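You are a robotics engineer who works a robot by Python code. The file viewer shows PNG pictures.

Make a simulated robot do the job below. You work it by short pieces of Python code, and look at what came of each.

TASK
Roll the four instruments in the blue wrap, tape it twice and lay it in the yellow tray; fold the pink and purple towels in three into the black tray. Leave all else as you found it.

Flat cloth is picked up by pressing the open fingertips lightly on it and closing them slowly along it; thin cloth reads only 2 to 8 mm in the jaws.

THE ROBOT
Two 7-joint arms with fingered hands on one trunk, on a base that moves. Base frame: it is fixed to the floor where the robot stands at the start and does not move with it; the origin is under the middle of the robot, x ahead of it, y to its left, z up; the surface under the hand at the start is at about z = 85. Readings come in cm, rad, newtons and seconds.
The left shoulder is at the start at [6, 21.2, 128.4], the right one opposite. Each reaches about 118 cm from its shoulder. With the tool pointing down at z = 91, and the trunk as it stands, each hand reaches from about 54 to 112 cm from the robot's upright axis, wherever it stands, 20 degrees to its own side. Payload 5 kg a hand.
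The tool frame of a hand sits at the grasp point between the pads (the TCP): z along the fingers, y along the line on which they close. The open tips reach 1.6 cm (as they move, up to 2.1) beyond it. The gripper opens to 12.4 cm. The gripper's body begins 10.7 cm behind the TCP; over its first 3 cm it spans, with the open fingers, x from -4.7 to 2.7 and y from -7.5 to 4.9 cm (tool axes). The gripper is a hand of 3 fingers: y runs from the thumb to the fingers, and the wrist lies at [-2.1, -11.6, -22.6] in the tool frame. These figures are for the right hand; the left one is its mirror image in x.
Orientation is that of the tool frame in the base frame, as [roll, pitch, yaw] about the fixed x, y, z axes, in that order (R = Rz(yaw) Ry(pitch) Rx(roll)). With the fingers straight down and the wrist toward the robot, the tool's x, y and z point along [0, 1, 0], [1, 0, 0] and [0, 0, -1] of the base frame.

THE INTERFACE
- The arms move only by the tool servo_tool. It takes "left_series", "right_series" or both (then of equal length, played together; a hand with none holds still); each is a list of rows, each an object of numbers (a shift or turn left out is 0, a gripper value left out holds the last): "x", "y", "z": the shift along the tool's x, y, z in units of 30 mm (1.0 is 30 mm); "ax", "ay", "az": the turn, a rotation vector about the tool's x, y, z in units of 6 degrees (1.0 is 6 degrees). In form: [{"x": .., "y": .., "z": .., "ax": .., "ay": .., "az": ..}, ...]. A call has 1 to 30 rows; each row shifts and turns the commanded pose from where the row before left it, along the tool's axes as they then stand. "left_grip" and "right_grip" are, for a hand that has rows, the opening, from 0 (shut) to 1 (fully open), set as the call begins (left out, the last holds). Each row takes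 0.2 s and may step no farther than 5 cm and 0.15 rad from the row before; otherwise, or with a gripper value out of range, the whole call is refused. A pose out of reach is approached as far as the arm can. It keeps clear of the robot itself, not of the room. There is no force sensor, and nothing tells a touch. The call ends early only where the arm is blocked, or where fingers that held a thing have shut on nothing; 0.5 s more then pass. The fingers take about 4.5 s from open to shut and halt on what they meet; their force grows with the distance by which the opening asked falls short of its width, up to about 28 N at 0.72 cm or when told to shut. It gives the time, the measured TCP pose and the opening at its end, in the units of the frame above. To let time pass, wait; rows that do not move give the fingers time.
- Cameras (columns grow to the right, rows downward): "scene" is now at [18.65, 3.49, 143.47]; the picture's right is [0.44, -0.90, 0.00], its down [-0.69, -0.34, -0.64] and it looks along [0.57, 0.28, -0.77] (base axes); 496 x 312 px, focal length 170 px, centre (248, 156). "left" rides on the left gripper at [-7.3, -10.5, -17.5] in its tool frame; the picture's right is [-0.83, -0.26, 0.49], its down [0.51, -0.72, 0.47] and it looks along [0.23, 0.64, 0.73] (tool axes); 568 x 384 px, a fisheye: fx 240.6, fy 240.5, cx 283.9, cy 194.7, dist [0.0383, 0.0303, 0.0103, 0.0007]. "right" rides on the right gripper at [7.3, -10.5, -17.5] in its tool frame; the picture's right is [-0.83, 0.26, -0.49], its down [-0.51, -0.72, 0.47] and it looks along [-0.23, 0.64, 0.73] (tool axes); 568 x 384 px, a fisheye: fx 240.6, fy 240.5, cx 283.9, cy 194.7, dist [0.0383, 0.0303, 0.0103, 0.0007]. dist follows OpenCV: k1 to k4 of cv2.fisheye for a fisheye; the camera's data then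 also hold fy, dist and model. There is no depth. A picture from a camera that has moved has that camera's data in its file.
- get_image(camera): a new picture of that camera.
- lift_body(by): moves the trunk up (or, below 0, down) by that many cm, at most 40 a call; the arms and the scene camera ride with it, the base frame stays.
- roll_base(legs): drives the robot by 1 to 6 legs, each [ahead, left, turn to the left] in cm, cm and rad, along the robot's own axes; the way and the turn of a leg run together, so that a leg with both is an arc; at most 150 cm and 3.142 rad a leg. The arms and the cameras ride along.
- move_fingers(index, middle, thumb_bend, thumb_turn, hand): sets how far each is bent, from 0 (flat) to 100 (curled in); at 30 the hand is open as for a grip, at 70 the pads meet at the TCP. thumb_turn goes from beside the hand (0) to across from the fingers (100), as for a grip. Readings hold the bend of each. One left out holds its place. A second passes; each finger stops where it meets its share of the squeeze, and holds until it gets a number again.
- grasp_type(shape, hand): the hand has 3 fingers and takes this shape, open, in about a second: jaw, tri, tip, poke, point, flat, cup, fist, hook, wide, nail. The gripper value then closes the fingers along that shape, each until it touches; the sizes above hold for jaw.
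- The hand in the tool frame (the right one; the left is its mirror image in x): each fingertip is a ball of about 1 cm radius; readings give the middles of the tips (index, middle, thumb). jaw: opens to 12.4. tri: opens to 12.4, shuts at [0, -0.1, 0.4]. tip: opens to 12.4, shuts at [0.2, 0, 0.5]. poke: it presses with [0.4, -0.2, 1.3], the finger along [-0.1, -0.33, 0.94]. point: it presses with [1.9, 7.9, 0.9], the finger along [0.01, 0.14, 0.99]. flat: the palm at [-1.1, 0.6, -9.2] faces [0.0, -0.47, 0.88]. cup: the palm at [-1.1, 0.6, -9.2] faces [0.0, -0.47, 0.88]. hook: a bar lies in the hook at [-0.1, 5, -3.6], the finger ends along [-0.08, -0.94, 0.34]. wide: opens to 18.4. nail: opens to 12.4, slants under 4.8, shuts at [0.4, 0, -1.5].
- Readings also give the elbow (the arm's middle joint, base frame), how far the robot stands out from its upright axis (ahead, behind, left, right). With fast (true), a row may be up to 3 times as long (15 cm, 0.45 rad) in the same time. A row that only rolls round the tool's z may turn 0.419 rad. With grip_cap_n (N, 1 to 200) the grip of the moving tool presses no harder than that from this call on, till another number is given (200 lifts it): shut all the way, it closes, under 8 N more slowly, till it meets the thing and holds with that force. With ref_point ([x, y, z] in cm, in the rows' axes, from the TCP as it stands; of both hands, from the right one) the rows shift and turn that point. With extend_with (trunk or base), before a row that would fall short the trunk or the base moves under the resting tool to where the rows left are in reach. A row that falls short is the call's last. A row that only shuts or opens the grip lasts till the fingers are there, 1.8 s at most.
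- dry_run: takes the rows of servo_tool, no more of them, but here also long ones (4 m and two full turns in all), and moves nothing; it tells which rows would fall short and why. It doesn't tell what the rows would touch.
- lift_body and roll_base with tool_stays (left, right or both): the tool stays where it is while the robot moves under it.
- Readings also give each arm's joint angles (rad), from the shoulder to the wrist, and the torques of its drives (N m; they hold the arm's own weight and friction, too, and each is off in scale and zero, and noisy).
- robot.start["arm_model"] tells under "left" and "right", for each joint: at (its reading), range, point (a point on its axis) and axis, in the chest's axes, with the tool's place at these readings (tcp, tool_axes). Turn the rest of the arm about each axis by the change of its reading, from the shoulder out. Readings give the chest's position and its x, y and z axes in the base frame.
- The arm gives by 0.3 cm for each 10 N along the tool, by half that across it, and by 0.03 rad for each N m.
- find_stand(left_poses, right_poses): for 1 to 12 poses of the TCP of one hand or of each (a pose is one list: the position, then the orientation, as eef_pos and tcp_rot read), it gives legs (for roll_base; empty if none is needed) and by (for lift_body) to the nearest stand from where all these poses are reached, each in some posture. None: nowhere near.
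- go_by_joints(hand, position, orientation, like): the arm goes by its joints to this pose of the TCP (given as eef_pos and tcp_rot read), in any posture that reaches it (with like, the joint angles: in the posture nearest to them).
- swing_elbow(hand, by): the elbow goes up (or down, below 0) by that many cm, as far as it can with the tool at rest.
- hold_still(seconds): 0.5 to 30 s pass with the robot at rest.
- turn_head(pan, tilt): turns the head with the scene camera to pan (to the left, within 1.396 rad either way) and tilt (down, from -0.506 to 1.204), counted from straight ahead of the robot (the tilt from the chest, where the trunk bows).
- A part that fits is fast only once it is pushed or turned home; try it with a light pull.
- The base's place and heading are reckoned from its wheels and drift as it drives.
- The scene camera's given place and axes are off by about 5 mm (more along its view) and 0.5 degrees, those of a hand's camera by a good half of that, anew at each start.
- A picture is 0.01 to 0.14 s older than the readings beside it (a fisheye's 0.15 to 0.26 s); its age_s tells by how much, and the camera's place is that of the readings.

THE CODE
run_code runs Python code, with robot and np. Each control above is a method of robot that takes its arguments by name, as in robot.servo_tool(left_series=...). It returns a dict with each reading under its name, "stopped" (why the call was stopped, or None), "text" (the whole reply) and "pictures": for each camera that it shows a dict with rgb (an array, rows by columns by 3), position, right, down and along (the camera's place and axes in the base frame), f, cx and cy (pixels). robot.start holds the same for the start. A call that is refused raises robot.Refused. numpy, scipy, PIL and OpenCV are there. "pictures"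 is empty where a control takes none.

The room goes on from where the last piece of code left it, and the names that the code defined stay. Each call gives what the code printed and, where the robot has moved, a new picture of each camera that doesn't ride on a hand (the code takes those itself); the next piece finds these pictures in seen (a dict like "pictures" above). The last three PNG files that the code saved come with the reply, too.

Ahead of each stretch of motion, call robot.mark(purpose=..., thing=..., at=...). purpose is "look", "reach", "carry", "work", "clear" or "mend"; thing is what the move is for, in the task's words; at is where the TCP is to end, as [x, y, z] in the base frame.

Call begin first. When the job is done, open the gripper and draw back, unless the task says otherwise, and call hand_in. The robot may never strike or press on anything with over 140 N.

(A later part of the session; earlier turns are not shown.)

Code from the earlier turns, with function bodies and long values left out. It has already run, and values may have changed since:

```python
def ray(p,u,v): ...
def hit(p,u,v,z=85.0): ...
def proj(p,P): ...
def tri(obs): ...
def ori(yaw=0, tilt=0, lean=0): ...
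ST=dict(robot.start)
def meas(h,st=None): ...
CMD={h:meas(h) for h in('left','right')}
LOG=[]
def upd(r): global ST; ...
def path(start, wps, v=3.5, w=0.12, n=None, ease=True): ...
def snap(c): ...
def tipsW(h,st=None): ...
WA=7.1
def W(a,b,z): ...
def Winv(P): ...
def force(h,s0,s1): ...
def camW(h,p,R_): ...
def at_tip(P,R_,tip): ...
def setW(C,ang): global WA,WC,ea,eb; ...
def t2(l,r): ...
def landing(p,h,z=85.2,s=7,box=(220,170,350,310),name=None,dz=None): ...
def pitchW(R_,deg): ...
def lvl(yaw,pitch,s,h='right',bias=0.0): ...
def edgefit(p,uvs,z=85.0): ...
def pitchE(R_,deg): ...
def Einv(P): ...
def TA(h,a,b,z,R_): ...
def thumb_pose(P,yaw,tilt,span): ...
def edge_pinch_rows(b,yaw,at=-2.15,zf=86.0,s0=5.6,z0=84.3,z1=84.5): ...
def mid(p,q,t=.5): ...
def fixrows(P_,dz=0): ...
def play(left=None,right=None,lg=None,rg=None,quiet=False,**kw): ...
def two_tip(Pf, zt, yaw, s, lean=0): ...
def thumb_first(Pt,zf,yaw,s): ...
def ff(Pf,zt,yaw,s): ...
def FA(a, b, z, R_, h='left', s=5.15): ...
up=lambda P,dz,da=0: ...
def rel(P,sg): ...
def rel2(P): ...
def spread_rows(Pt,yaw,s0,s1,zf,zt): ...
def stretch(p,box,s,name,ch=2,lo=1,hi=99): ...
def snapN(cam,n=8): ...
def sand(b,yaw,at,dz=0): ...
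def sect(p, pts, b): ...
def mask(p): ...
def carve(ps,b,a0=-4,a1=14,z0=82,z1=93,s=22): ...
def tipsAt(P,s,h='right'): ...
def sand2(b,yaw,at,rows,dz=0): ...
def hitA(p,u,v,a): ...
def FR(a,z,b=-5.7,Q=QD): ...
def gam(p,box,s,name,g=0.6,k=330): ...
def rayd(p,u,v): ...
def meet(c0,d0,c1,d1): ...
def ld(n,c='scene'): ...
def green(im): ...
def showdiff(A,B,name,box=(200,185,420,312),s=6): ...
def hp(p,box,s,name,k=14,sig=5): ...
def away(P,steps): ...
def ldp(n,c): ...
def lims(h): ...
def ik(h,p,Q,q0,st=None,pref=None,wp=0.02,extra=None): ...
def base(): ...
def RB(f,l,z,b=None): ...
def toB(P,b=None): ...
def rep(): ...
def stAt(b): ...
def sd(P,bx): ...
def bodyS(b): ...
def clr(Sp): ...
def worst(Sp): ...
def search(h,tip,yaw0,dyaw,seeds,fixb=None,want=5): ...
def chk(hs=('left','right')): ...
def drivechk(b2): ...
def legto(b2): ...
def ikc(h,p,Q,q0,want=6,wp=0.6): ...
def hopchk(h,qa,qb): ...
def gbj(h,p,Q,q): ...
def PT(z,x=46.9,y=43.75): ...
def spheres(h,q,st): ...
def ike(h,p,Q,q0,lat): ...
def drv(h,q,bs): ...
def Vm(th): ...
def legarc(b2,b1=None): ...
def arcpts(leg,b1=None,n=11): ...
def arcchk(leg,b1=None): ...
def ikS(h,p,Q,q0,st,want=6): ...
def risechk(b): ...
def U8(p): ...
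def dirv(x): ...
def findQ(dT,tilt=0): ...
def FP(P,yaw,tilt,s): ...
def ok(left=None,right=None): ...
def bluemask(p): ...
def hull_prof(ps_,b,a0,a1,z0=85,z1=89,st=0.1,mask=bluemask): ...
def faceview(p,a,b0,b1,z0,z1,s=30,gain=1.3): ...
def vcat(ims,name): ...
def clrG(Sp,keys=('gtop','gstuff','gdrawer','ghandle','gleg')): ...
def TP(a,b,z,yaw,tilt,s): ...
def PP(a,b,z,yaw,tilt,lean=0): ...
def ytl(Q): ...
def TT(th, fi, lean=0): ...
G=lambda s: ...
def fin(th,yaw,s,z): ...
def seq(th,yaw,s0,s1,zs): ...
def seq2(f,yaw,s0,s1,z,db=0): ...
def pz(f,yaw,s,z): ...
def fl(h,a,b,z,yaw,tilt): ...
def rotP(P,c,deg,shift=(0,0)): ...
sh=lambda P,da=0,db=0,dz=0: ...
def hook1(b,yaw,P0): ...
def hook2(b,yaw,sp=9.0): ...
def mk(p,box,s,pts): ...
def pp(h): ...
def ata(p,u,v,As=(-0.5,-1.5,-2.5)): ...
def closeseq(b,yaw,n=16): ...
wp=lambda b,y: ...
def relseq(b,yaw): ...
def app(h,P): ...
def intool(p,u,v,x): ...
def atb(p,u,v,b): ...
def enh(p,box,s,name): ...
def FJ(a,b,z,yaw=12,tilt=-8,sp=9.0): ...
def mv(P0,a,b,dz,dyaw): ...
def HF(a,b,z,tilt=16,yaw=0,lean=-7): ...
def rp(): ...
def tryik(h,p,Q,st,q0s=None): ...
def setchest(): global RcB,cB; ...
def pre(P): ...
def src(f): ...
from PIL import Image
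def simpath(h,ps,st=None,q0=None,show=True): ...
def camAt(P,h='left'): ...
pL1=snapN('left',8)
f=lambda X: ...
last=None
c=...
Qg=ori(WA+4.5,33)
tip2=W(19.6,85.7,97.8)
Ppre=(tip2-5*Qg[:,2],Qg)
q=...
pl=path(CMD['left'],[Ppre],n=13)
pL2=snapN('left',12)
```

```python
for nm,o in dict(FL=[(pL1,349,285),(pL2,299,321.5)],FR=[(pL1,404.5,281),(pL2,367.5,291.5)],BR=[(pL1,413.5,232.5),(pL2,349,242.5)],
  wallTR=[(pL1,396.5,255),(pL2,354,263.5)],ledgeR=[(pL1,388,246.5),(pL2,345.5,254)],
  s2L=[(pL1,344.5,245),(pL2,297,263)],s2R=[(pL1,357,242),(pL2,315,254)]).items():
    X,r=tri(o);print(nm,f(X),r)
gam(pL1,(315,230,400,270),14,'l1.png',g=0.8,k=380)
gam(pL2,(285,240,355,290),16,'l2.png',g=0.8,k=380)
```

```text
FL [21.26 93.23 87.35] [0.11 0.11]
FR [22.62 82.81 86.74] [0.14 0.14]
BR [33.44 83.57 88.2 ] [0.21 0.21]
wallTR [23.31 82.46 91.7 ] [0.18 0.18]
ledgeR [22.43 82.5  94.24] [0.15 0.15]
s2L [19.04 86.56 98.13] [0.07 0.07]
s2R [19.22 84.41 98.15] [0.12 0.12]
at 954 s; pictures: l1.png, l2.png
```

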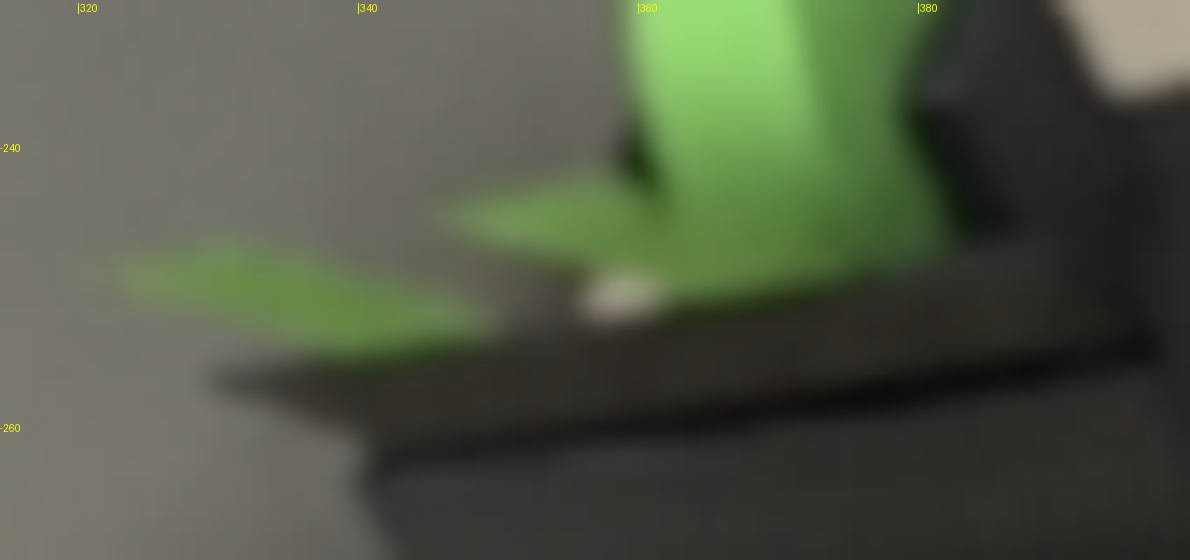

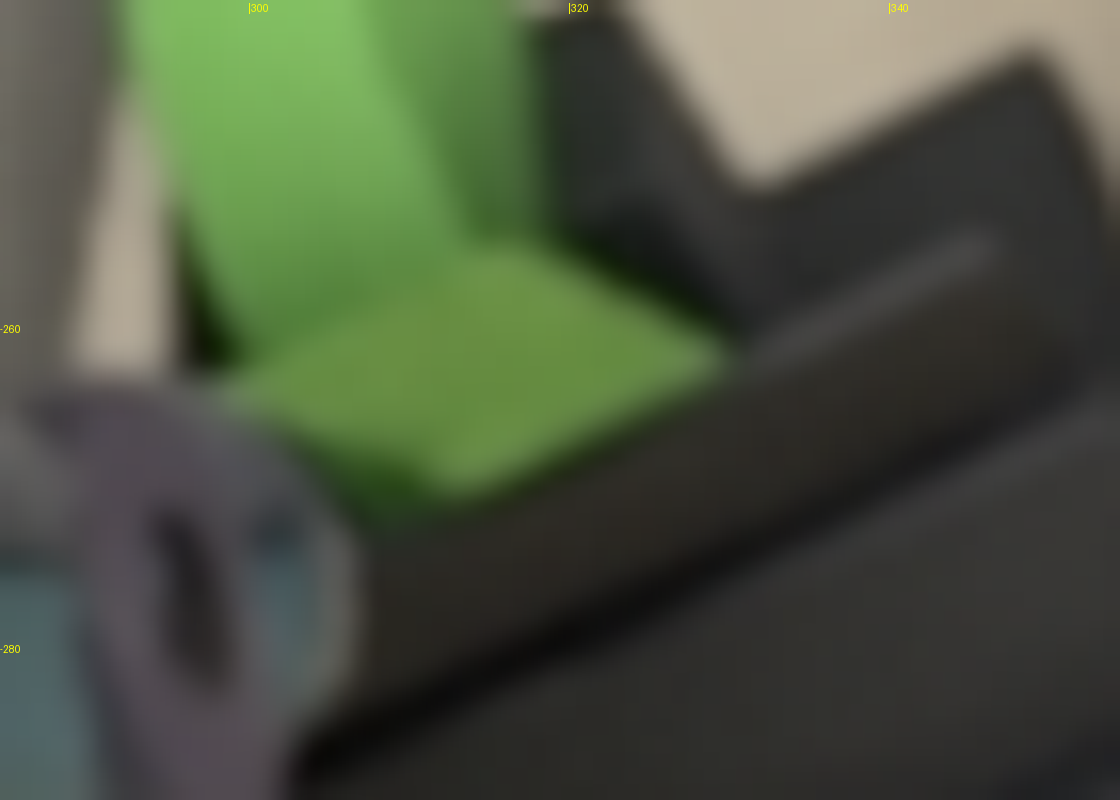

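```python
print(f(hit(pL2,299,321.5)),f(hit(pL2,367.5,291.5)),f(hit(pL1,349,285)),f(hit(pL1,404.5,281)))
# black tray corner at table as check
print('tray',f(hit(pL2,394,287)),f(hit(pL1,423,286.5)))
d=[proj(pL1,hit(pL2,299,321.5))-[349,285],proj(pL1,hit(pL2,367.5,291.5))-[404.5,281],proj(pL1,hit(pL2,394,287))-[423,286.5]];print(d)
dd=np.mean(d[:2],0)
for k in (0,0.5,1,1.4):
  print('k',k)
  for nm,o in dict(ledgeR=[(pL1,389,246.5),(pL2,345.8,254)],
    s2L=[(pL1,344,245),(pL2,297,263.3)],s2R=[(pL1,356.5,241.7),(pL2,315.5,254)],s2rootR=[(pL1,377,248.3),(pL2,330.5,261.5)],s2rootL=[(pL1,363.5,250.3),(pL2,312.5,270.5)]).items():
    o[0]=(pL1,o[0][1]+k*dd[0],o[0][2]+k*dd[1]);X,r=tri(o);print(' ',nm,f(X),r,np.round(CMD['left'][1].T@(X-CMD['left'][0]),2))
pS2=snapN('scene',16);gam(pS2,(90,135,150,185),18,'s1.png',g=0.6,k=330)
print([proj(pS2,t).round(1) for t in tipsW('left')],proj(pS2,W(19.1,85.5,98.1)),proj(pS2,W(20.1,86.2,97.2)))
```

```text
[23.3  94.77 85.  ] [24.1  83.19 85.  ] [23.56 95.92 85.  ] [24.45 84.08 85.  ]
tray [22.82 79.4  85.  ] [23.09 80.33 85.  ]
[array([3.96287934, 1.06247863]), array([4.13050448, 1.39394257]), array([5.1092418 , 1.15339316])]
k 0
  ledgeR [22.72 82.54 94.01] [0.15 0.15] [-3.39  0.33  9.74]
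  s2L [18.89 86.51 98.21] [0.09 0.09] [ 0.87 -0.32  4.3 ]
  s2R [18.99 84.27 98.31] [0.16 0.16] [-1.38 -0.32  4.18]
  s2rootR [22.69 84.65 93.98] [0.14 0.14] [-1.29  0.43  9.83]
  s2rootL [22.74 87.31 93.84] [0.16 0.16] [ 1.36  0.57 10.09]
k 0.5
  ledgeR [23.38 82.71 93.43] [0.07 0.07] [-3.27  0.59 10.59]
  s2L [19.53 86.83 97.71] [0.01 0.01] [ 1.13 -0.04  5.08]
  s2R [19.57 84.49 97.85] [0.09 0.09] [-1.2  -0.08  4.89]
  s2rootR [23.42 84.91 93.35] [0.07 0.07] [-1.09  0.71 10.77]
  s2rootL [23.58 87.7  93.13] [0.08 0.08] [ 1.68  0.91 11.16]
k 1
  ledgeR [24.07 82.88 92.83] [0.02 0.02] [-3.16  0.85 11.48]
  s2L [20.18 87.17 97.18] [0.08 0.08] [1.42 0.24 5.9 ]
  s2R [20.16 84.73 97.38] [0.01 0.01] [-1.01  0.18  5.62]
  s2rootR [24.18 85.17 92.7 ] [0.02 0.02] [-0.89  1.01 11.74]
  s2rootL [24.44 88.09 92.39] [0.02 0.02] [ 2.01  1.25 12.26]
k 1.4
  ledgeR [24.65 83.02 92.33] [0.08 0.08] [-3.07  1.06 12.21]
  s2L [20.71 87.43 96.75] [0.15 0.15] [1.64 0.47 6.56]
  s2R [20.65 84.91 96.99] [0.06 0.06] [-0.87  0.39  6.22]
  s2rootR [24.8  85.38 92.16] [0.09 0.09] [-0.73  1.25 12.54]
  s2rootL [25.15 88.42 91.77] [0.08 0.08] [ 2.28  1.53 13.18]
[array([104.1, 157.1]), array([ 86.4, 159.3]), array([ 99.3, 168. ])] [109.30966226 164.98819193] [110.70689477 164.76359937]
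at 954 s; pictures: s1.png
```

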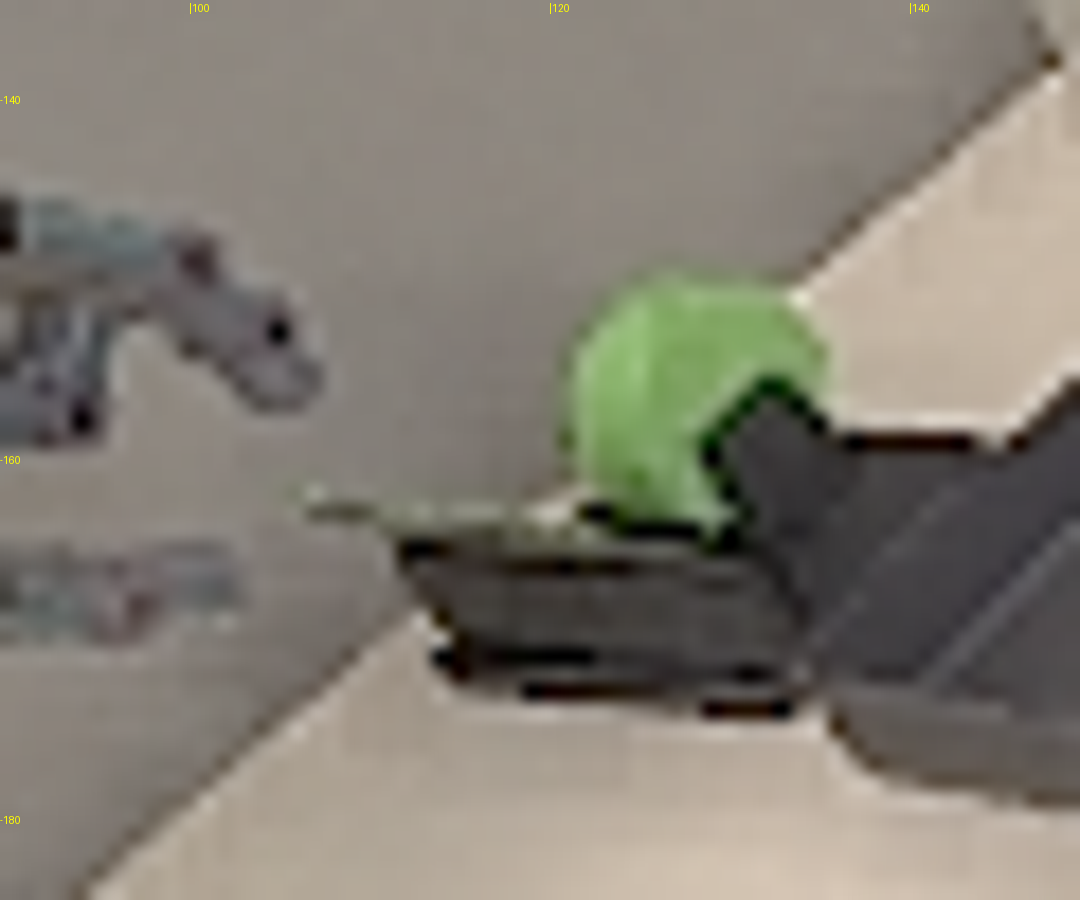

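```python
P0=CMD['left']
E=P0[0]+P0[1]@np.array([0.25,0.3,6.05])   # strip's free end
Qg=ori(WA+4.5,42)
Pg=(E+Qg[:,2]*(1.25-0.45)+Qg[:,1]*0.12,Qg);print(f(E),f(Pg[0]))
pl=path(P0,[(Pg[0]-3.0*Qg[:,2],ori(WA+4.5,40)),Pg],n=7)
if ok(pl,None):
    play(pl,None)
pL3=snapN('left',12);pS3=snapN('scene',16)
gam(pL3,(230,190,370,320),8,'l1.png',g=0.65,k=320);gam(pS3,(90,135,150,185),18,'s1.png',g=0.6,k=330)
print(proj(pL3,E),proj(pL3,E+1.2*Qg[:,0]),proj(pL3,E-1.2*Qg[:,0]))
```

```text
[20.4  86.01 97.08] [21.02 86.06 96.57]
left t 955.6 pos [60.72 82.13 96.62] err [-0.04  0.04  0.05] rot err [-0.   0.1 -0.1] w 3.2 tips [[-0.1, 2.57, 0.52], [1.18, -0.44, -5.73], [0.03, -2.82, 0.3]] 
   q [0.337, 0.855, 0.061, 1.189, -1.182, 0.496, 1.944] tau [24.13, 38.07, 14.13, 11.54, 1.0, -0.88, 0.35] elbow [4.09, 49.92, 108.1] bend [58.0, 93.0, 59.0, 100.0]
[277.45792372 241.34541873] [266.29545689 247.42821626] [289.01930696 234.97161586]
at 956 s; pictures: scene, l1.png, s1.png
```

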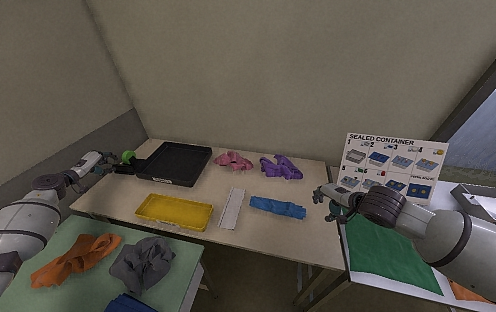

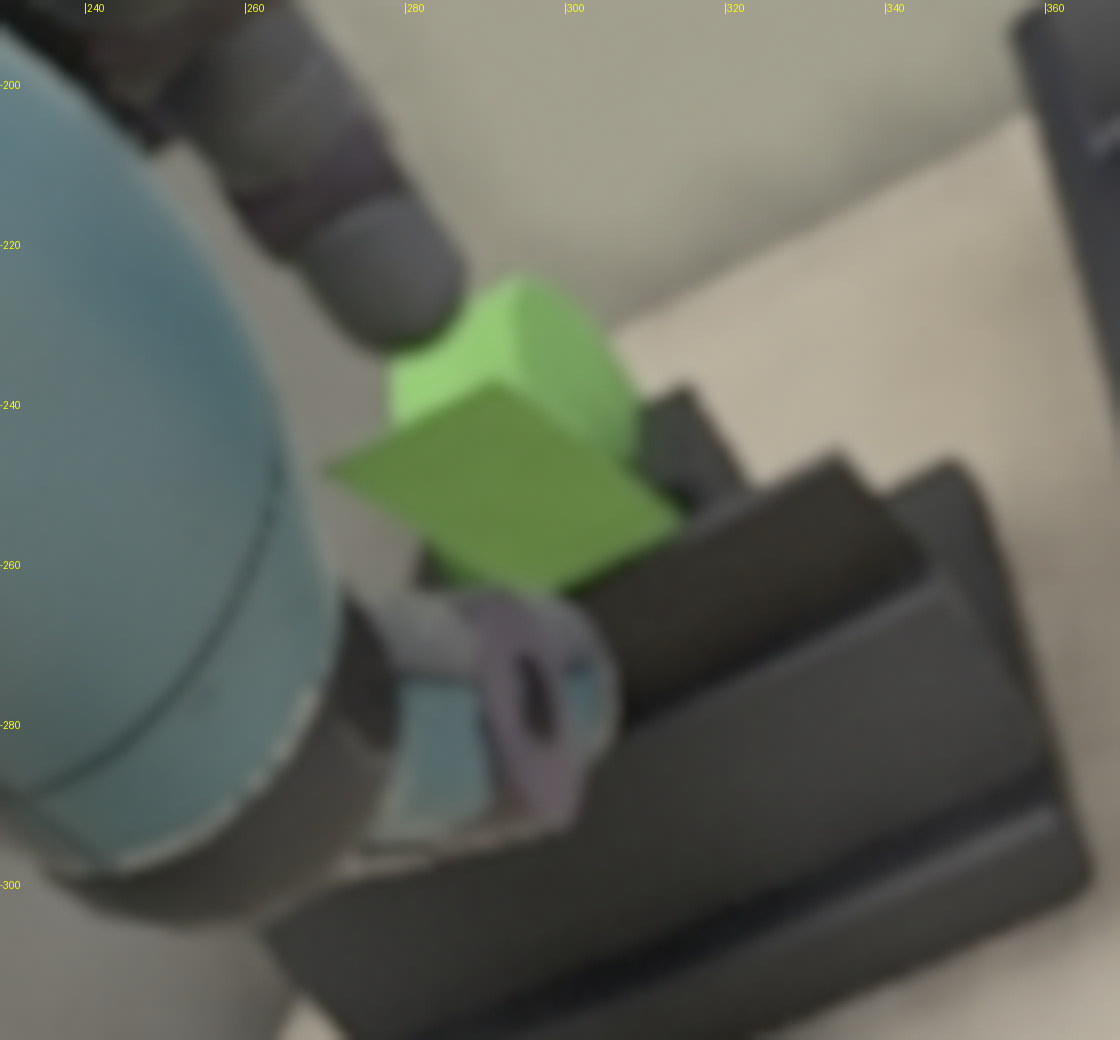

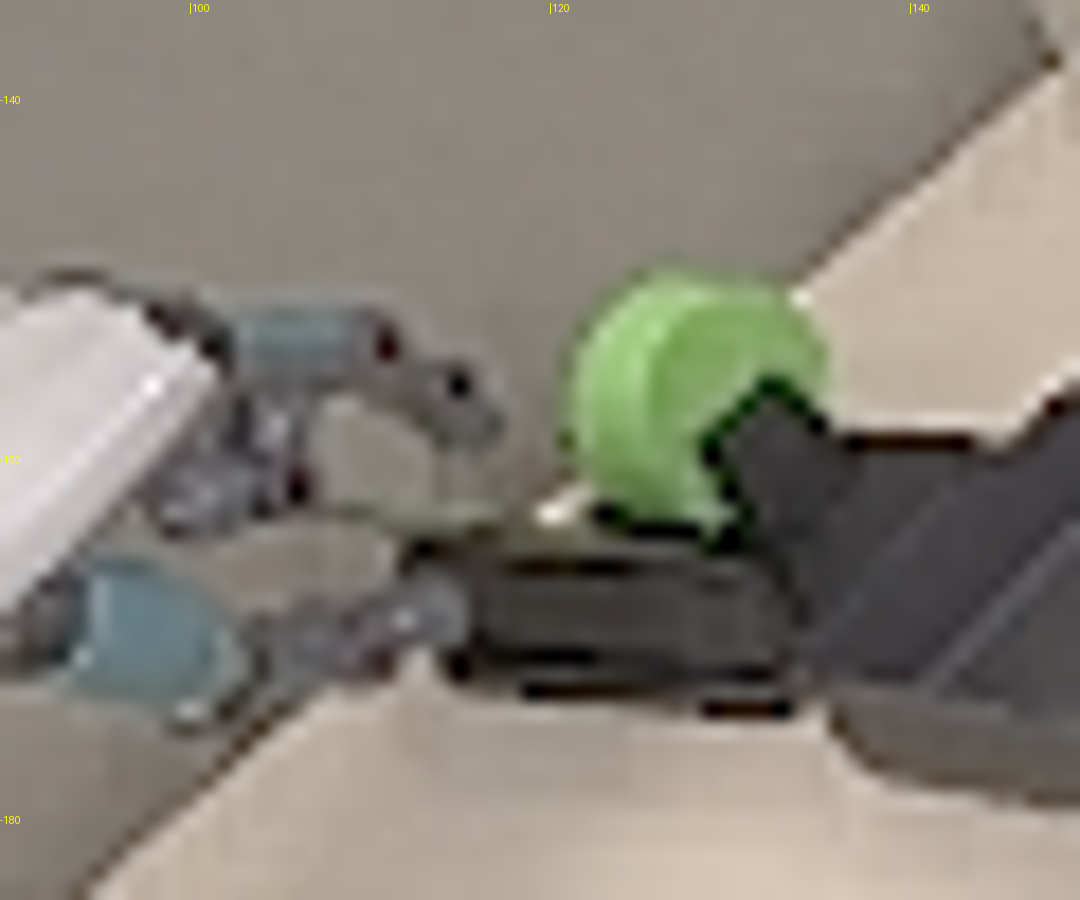

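```python
T=lambda X,h='left':np.round(meas(h)[1].T@(np.asarray(X)-meas(h)[0]),2)
print([proj(pL3,t).round(1) for t in tipsW('left')])
for nm,o in dict(s2L=[(pL1,344+dd[0],245+dd[1]),(pL2,297,263.3),(pL3,268.6,248.2)],s2R=[(pL1,356.5+dd[0],241.7+dd[1]),(pL2,315.5,254),(pL3,291,236.7)],
   rootR=[(pL1,377+dd[0],248.3+dd[1]),(pL2,330.5,261.5),(pL3,316,254)],ledgeR=[(pL1,389+dd[0],246.5+dd[1]),(pL2,345.8,254),(pL3,334,245)],FR=[(pL1,404.5+dd[0],281+dd[1]),(pL2,367.5,291.5),(pL3,366.3,300)]).items():
    X,r=tri(o);X2,r2=tri(o[1:]);X3,r3=tri(o[::2]);print(nm,T(X),r,T(X2),r2,T(X3),r3,f(X))
c=pL3['position']
for y in (-0.4,0,0.4,0.8):
    n_=meas('left')[1][:,1];o=meas('left')[0]+y*n_
    q=[c+ray(pL3,u,v)*((o-c)@n_)/(ray(pL3,u,v)@n_) for u,v in[(268.6,248.2),(291,236.7),(316,254)]]
    print(y,[T(x).tolist() for x in q],np.linalg.norm(q[0]-q[1]).round(2))
```

```text
[array([277.7, 222.1]), array([229.3, 229.8]), array([290.9, 271.8])]
s2L [ 1.18 -0.13 -0.61] [0.13 0.12 0.16] [1.47 0.25 0.21] [0.04 0.04] [ 1.02 -0.3  -0.85] [0.12 0.12] [20.4  87.25 96.99]
s2R [-1.17 -0.12 -0.64] [0.19 0.08 0.22] [-0.98  0.24  0.3 ] [0.03 0.03] [-1.18 -0.18 -0.69] [0.2 0.2] [20.57 84.91 97.02]
rootR [-1.3  -0.36  4.76] [0.03 0.06 0.07] [-1.28 -0.3   4.88] [0.07 0.07] [-1.42 -0.43  4.56] [0.02 0.02] [24.   85.03 92.84]
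ledgeR [-3.48 -0.44  4.66] [0.02 0.01 0.02] [-3.47 -0.4   4.76] [0.01 0.01] [-3.5  -0.46  4.62] [0.01 0.01] [24.04 82.86 92.86]
FR [-3.19 -5.67 10.64] [0.1  0.07 0.17] [-3.05 -5.55 12.03] [0.08 0.08] [-3.29 -5.71 10.38] [0.13 0.13] [24.12 83.15 84.92]
-0.4 [[0.89, -0.4, -0.87], [-1.38, -0.4, -0.77], [-1.41, -0.4, 4.63]] 2.27
0 [[1.21, 0.0, -0.22], [-1.15, -0.0, -0.12], [-1.18, -0.0, 5.5]] 2.36
0.4 [[1.53, 0.4, 0.43], [-0.91, 0.4, 0.54], [-0.95, 0.4, 6.37]] 2.45
0.8 [[1.86, 0.8, 1.08], [-0.68, 0.8, 1.19], [-0.71, 0.8, 7.24]] 2.54
at 956 s; pictures: none, as the robot has not moved
```

```python
P0=CMD['left'];P1=(P0[0]+P0[1]@np.array([0.15,0.15,0.8]),P0[1])
pl=path(P0,[P1],n=2,ease=False)+[P1]*8
robot.mark(purpose='reach',thing='tape',at=[float(x) for x in P1[0]])
if ok(pl,None):
    play(pl,None,lg=0.0,grip_cap_n=15)
pL4=snapN('left',12);pS4=snapN('scene',16)
gam(pL4,(230,190,370,320),8,'l1.png',g=0.65,k=320);gam(pS4,(90,135,150,185),18,'s1.png',g=0.6,k=330)
```

```text
left t 958.0 pos [61.39 82.36 96.04] err [ 0.03 -0.01 -0.03] rot err [-0.   0.2 -0.1] w 0.0 tips [[-1.31, 0.22, 0.49], [1.31, -0.37, -6.06], [-0.14, -1.07, 0.43]] 
   q [0.363, 0.841, 0.052, 1.157, -1.182, 0.504, 1.923] tau [24.23, 38.02, 13.1, 11.73, 1.03, -0.68, 0.25] elbow [5.11, 49.81, 107.91] bend [70.0, 95.0, 70.0, 100.0]
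at 958 s; pictures: scene, l1.png, s1.png
```

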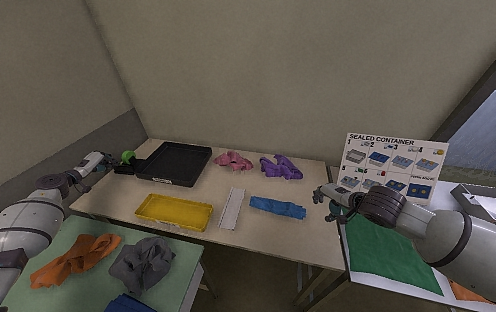

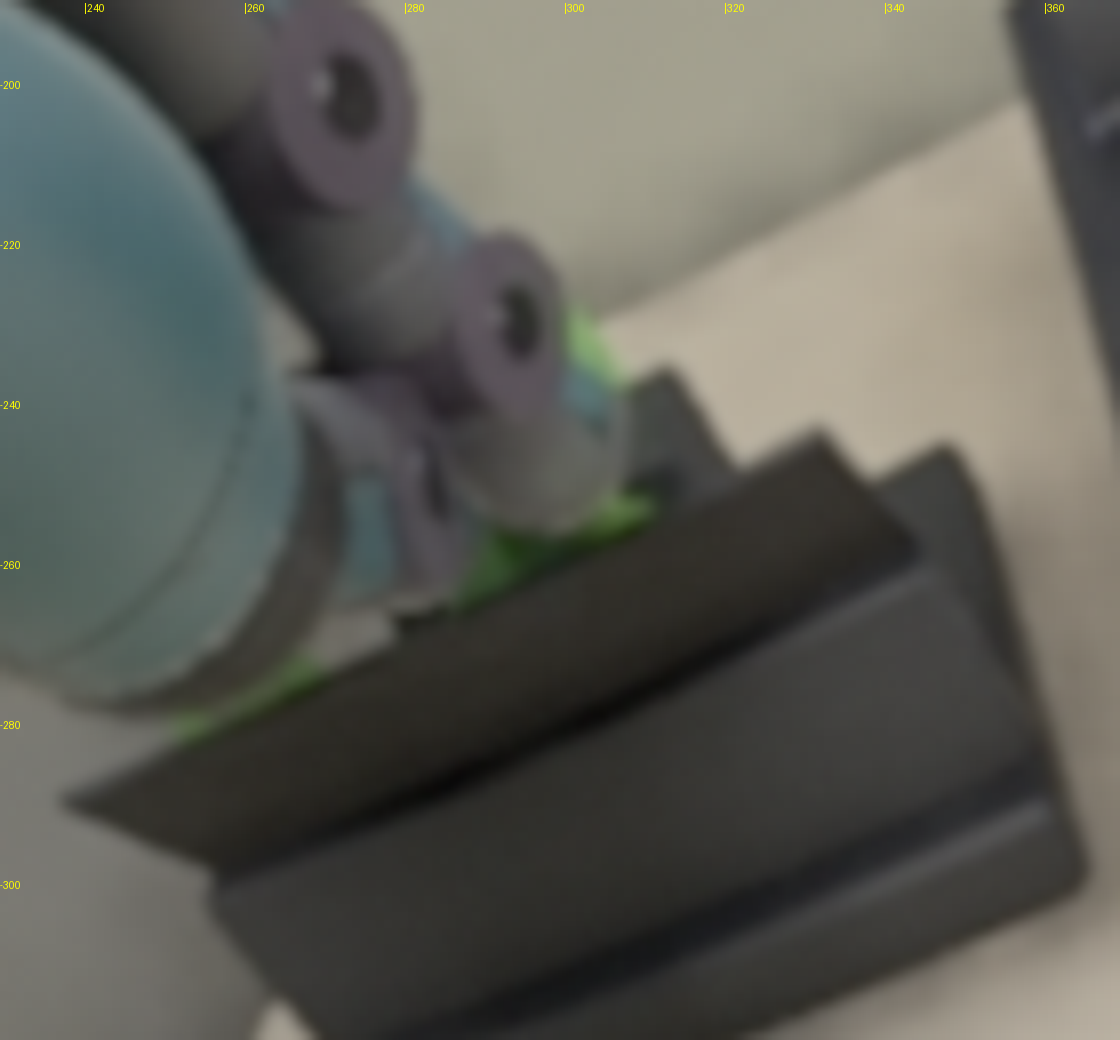

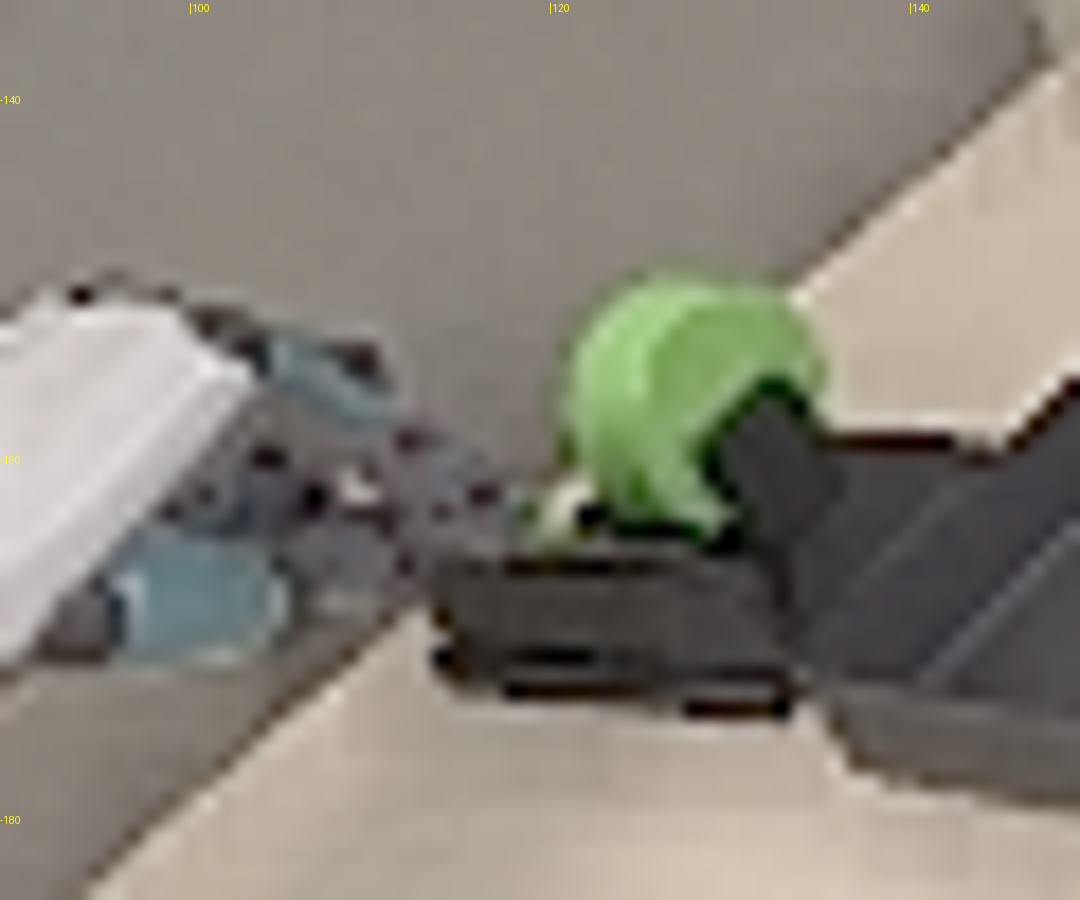

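```python
s0=dict(ST);P0=CMD['left'];P1=(P0[0]+P0[1]@np.array([0,1.6,-2.6]),P0[1])
pl=path(P0,[P1],n=6)
robot.mark(purpose='work',thing='tape',at=[float(x) for x in P1[0]])
if ok(pl,None):
    play(pl,None)
print(force('left',s0,ST))
pL5=snapN('left',12);pS5=snapN('scene',16)
gam(pL5,(230,190,370,320),8,'l1.png',g=0.65,k=320);gam(pS5,(90,135,150,185),18,'s1.png',g=0.6,k=330)
```

```text
left t 960.1 pos [60.83 82.26 99.06] err [ 0.01  0.01 -0.02] rot err [-0.   0.2 -0.1] w 0.0 tips [[-0.54, -0.14, 0.22], [1.33, -0.26, -7.04], [1.12, -0.05, 0.1]] 
   q [0.335, 0.902, 0.031, 1.223, -1.187, 0.471, 2.011] tau [24.8, 38.75, 14.46, 9.92, 0.71, -0.87, 0.36] elbow [3.2, 51.01, 109.7] bend [72.0, 100.0, 70.0, 100.0]
[ 3.1 -0.9 -0.4]
at 960 s; pictures: scene, l1.png, s1.png
```

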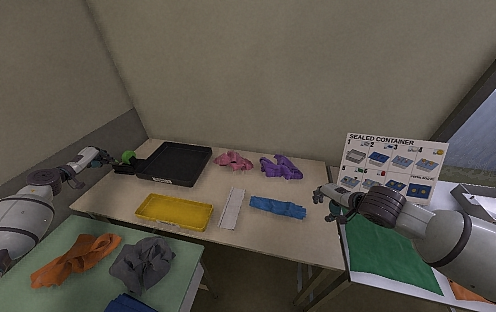

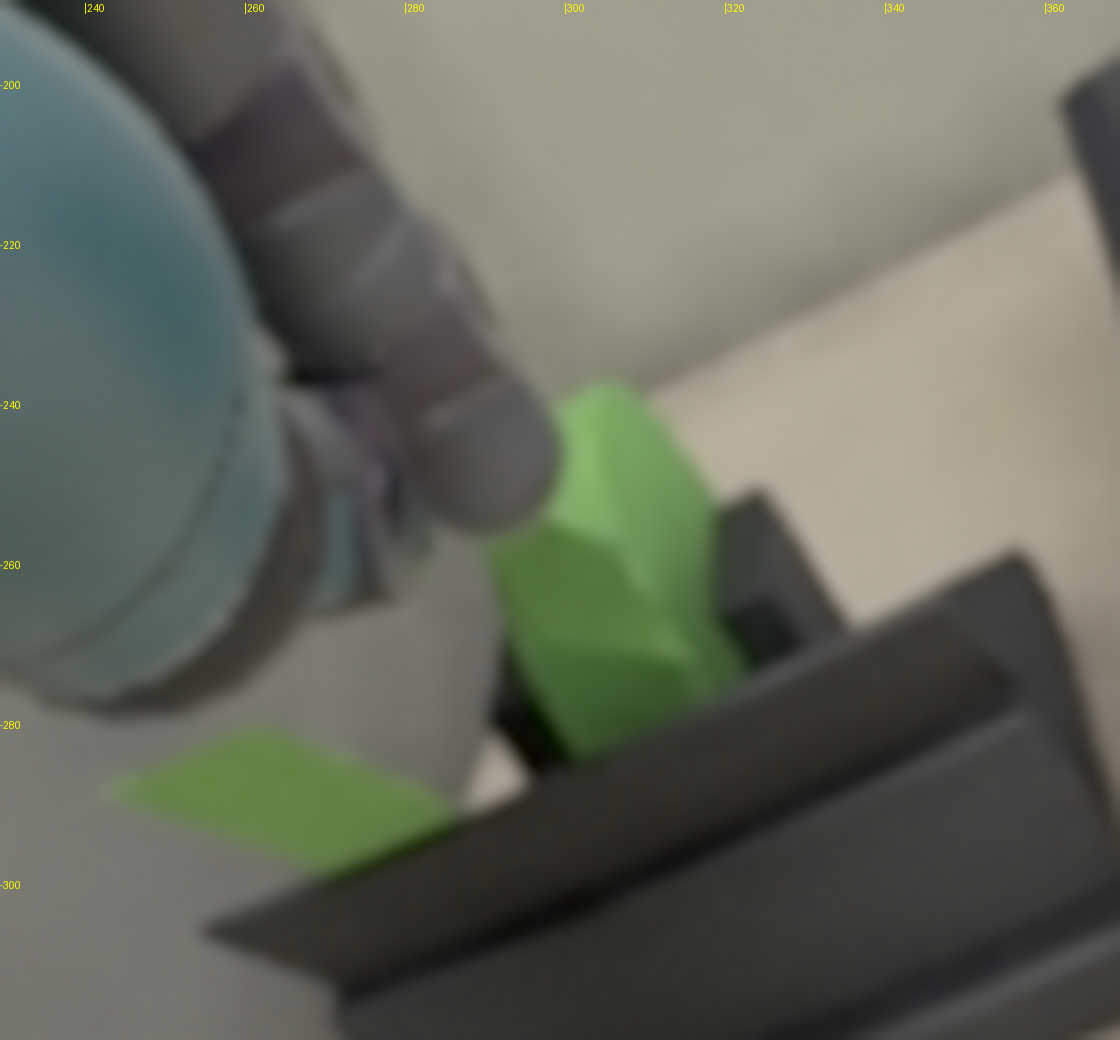

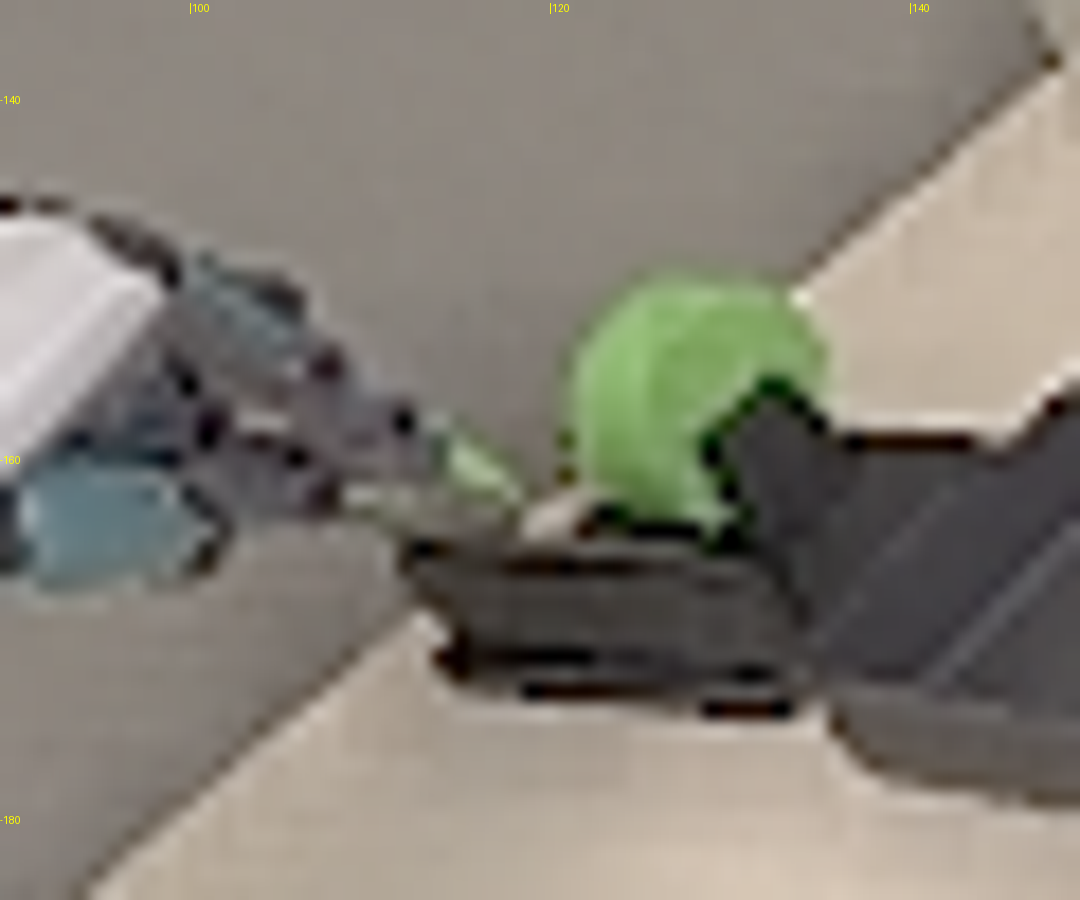

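```python
pL5=snapN('left',24)
gam(pL5,(262,228,332,298),15,'l1.png',g=0.7,k=380)
im=pL5['rgb'][228:298,262:332];g=np.clip((im[...,1]-im[...,2])*5+40,0,255).astype(np.uint8)
Image.fromarray(g).resize((1050,1050),Image.BICUBIC).save('l2.png')
for uv in [(306,258),(290,258),(315,271),(296,270),(301,284),(317,277)]:
    print(uv,[T(pL5['position']+ray(pL5,*uv)*d).tolist() for d in (23,25,27,29)])
print(T(W(24.0,85.03,92.84)),T(W(24.0,87.4,92.84)))
```

```text
(306, 258) [[-0.9, -1.21, 2.54], [-0.34, -0.4, 4.28], [0.22, 0.41, 6.02], [0.78, 1.23, 7.75]]
(290, 258) [[0.37, -0.77, 1.86], [1.04, 0.08, 3.54], [1.72, 0.93, 5.22], [2.39, 1.78, 6.9]]
(315, 271) [[-1.1, -2.55, 3.17], [-0.55, -1.86, 4.96], [-0.01, -1.16, 6.76], [0.54, -0.46, 8.55]]
(296, 270) [[0.38, -1.92, 2.4], [1.05, -1.17, 4.13], [1.73, -0.42, 5.85], [2.4, 0.33, 7.58]]
(301, 284) [[0.52, -3.23, 2.87], [1.21, -2.59, 4.63], [1.89, -1.96, 6.4], [2.58, -1.32, 8.17]]
(317, 277) [[-1.02, -3.11, 3.36], [-0.47, -2.46, 5.17], [0.08, -1.82, 6.98], [0.63, -1.17, 8.79]]
[-1.41 -2.07  6.49] [ 0.95 -1.94  6.61]
at 960 s; pictures: l1.png, l2.png
```

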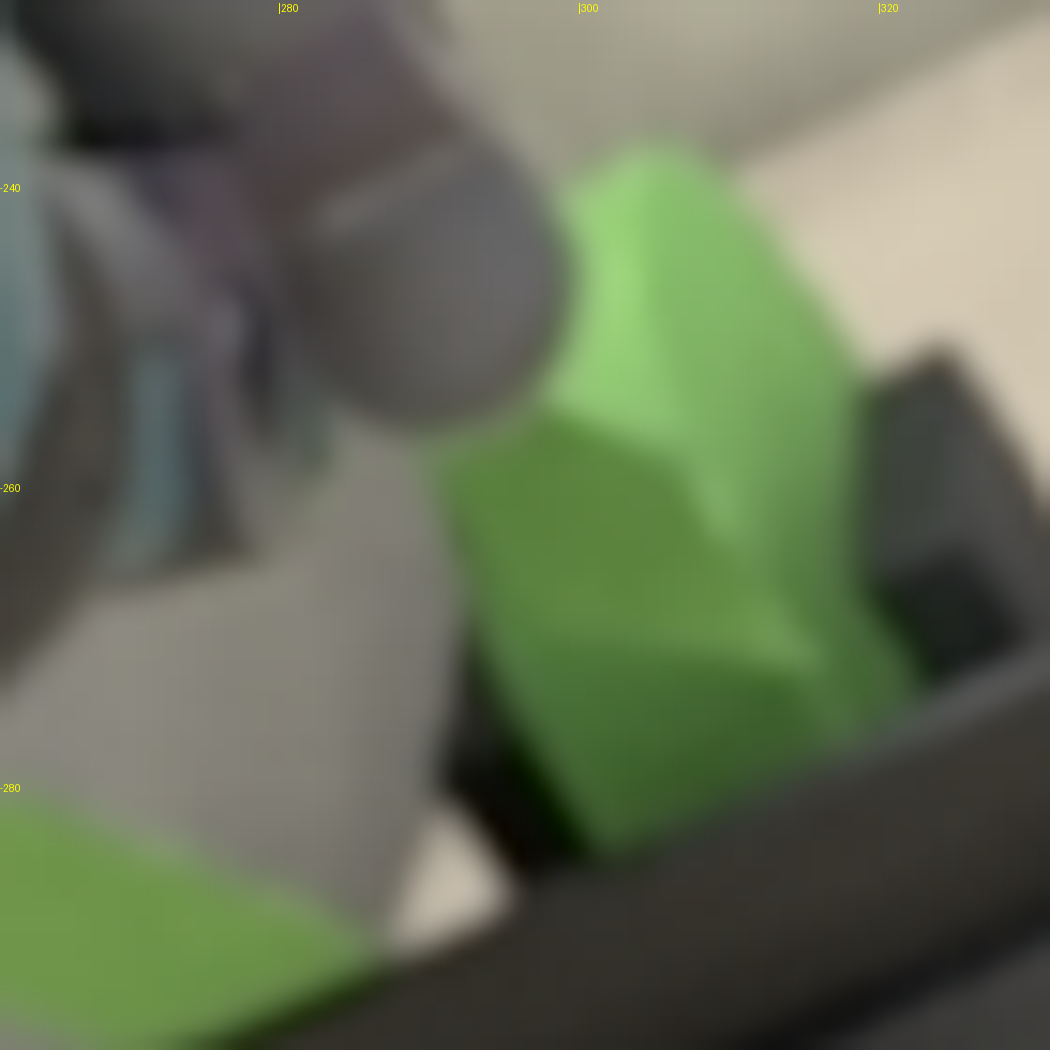

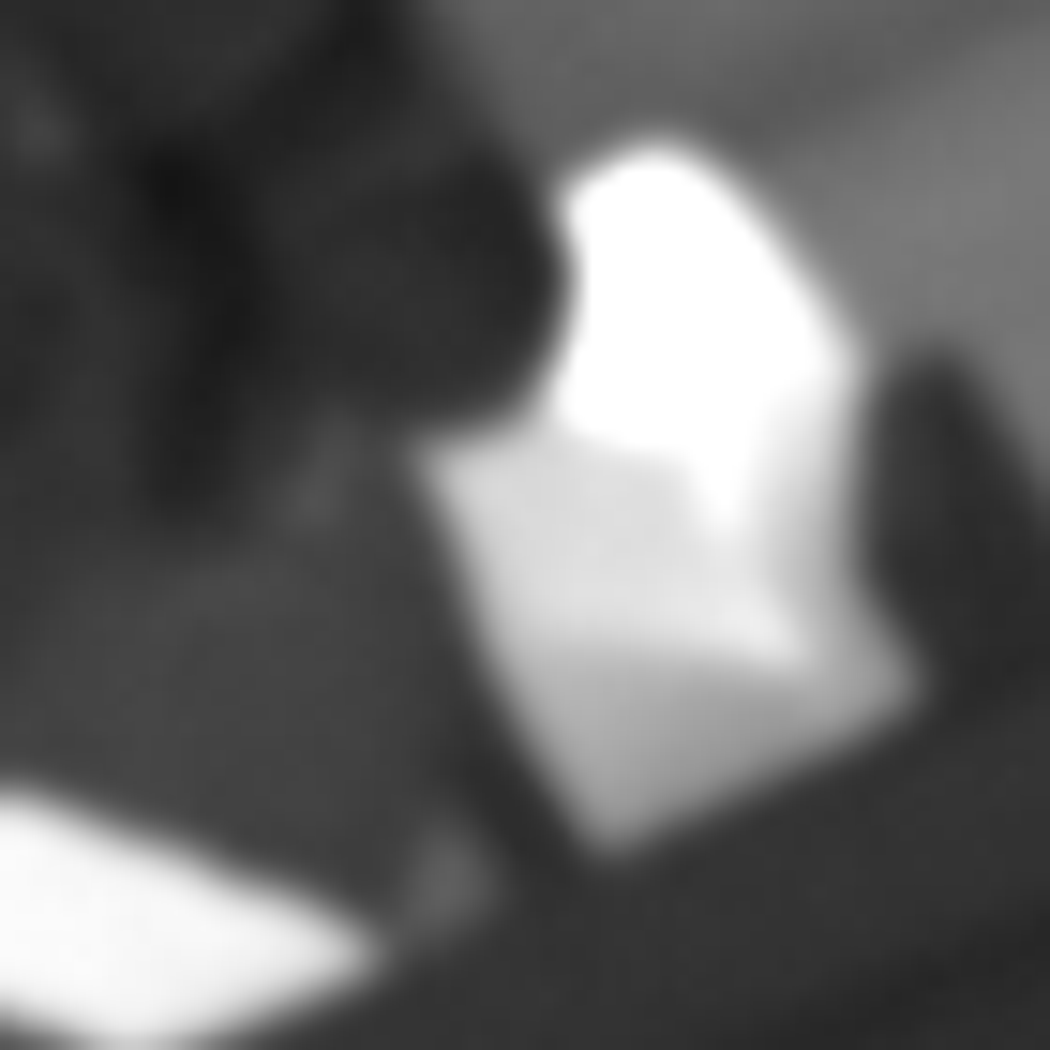

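```python
P0=CMD['left'];P1=(P0[0]+P0[1]@np.array([0,2.5,-5.0]),P0[1])
pl=path(P0,[P1],n=5)
robot.mark(purpose='carry',thing='tape',at=[float(x) for x in P1[0]])
if ok(pl,None):
    play(pl,None)
pL6=snapN('left',16);pS6=snapN('scene',16)
gam(pL6,(230,200,370,330),8,'l1.png',g=0.65,k=320);gam(pS6,(90,135,150,185),18,'s1.png',g=0.6,k=330)
```

```text
left t 961.6 pos [ 59.34  81.89 104.39] err [-0.02 -0.05 -0.08] rot err [ 0.   0.2 -0.1] w 0.0 tips [[-0.54, -0.14, 0.22], [1.33, -0.26, -7.04], [1.12, -0.05, 0.1]] 
   q [0.271, 1.005, 0.037, 1.333, -1.213, 0.429, 2.164] tau [22.55, 39.86, 16.6, 8.26, 0.9, -1.11, 0.29] elbow [0.01, 52.91, 113.18] bend [72.0, 100.0, 70.0, 100.0]
at 962 s; pictures: scene, l1.png, s1.png
```

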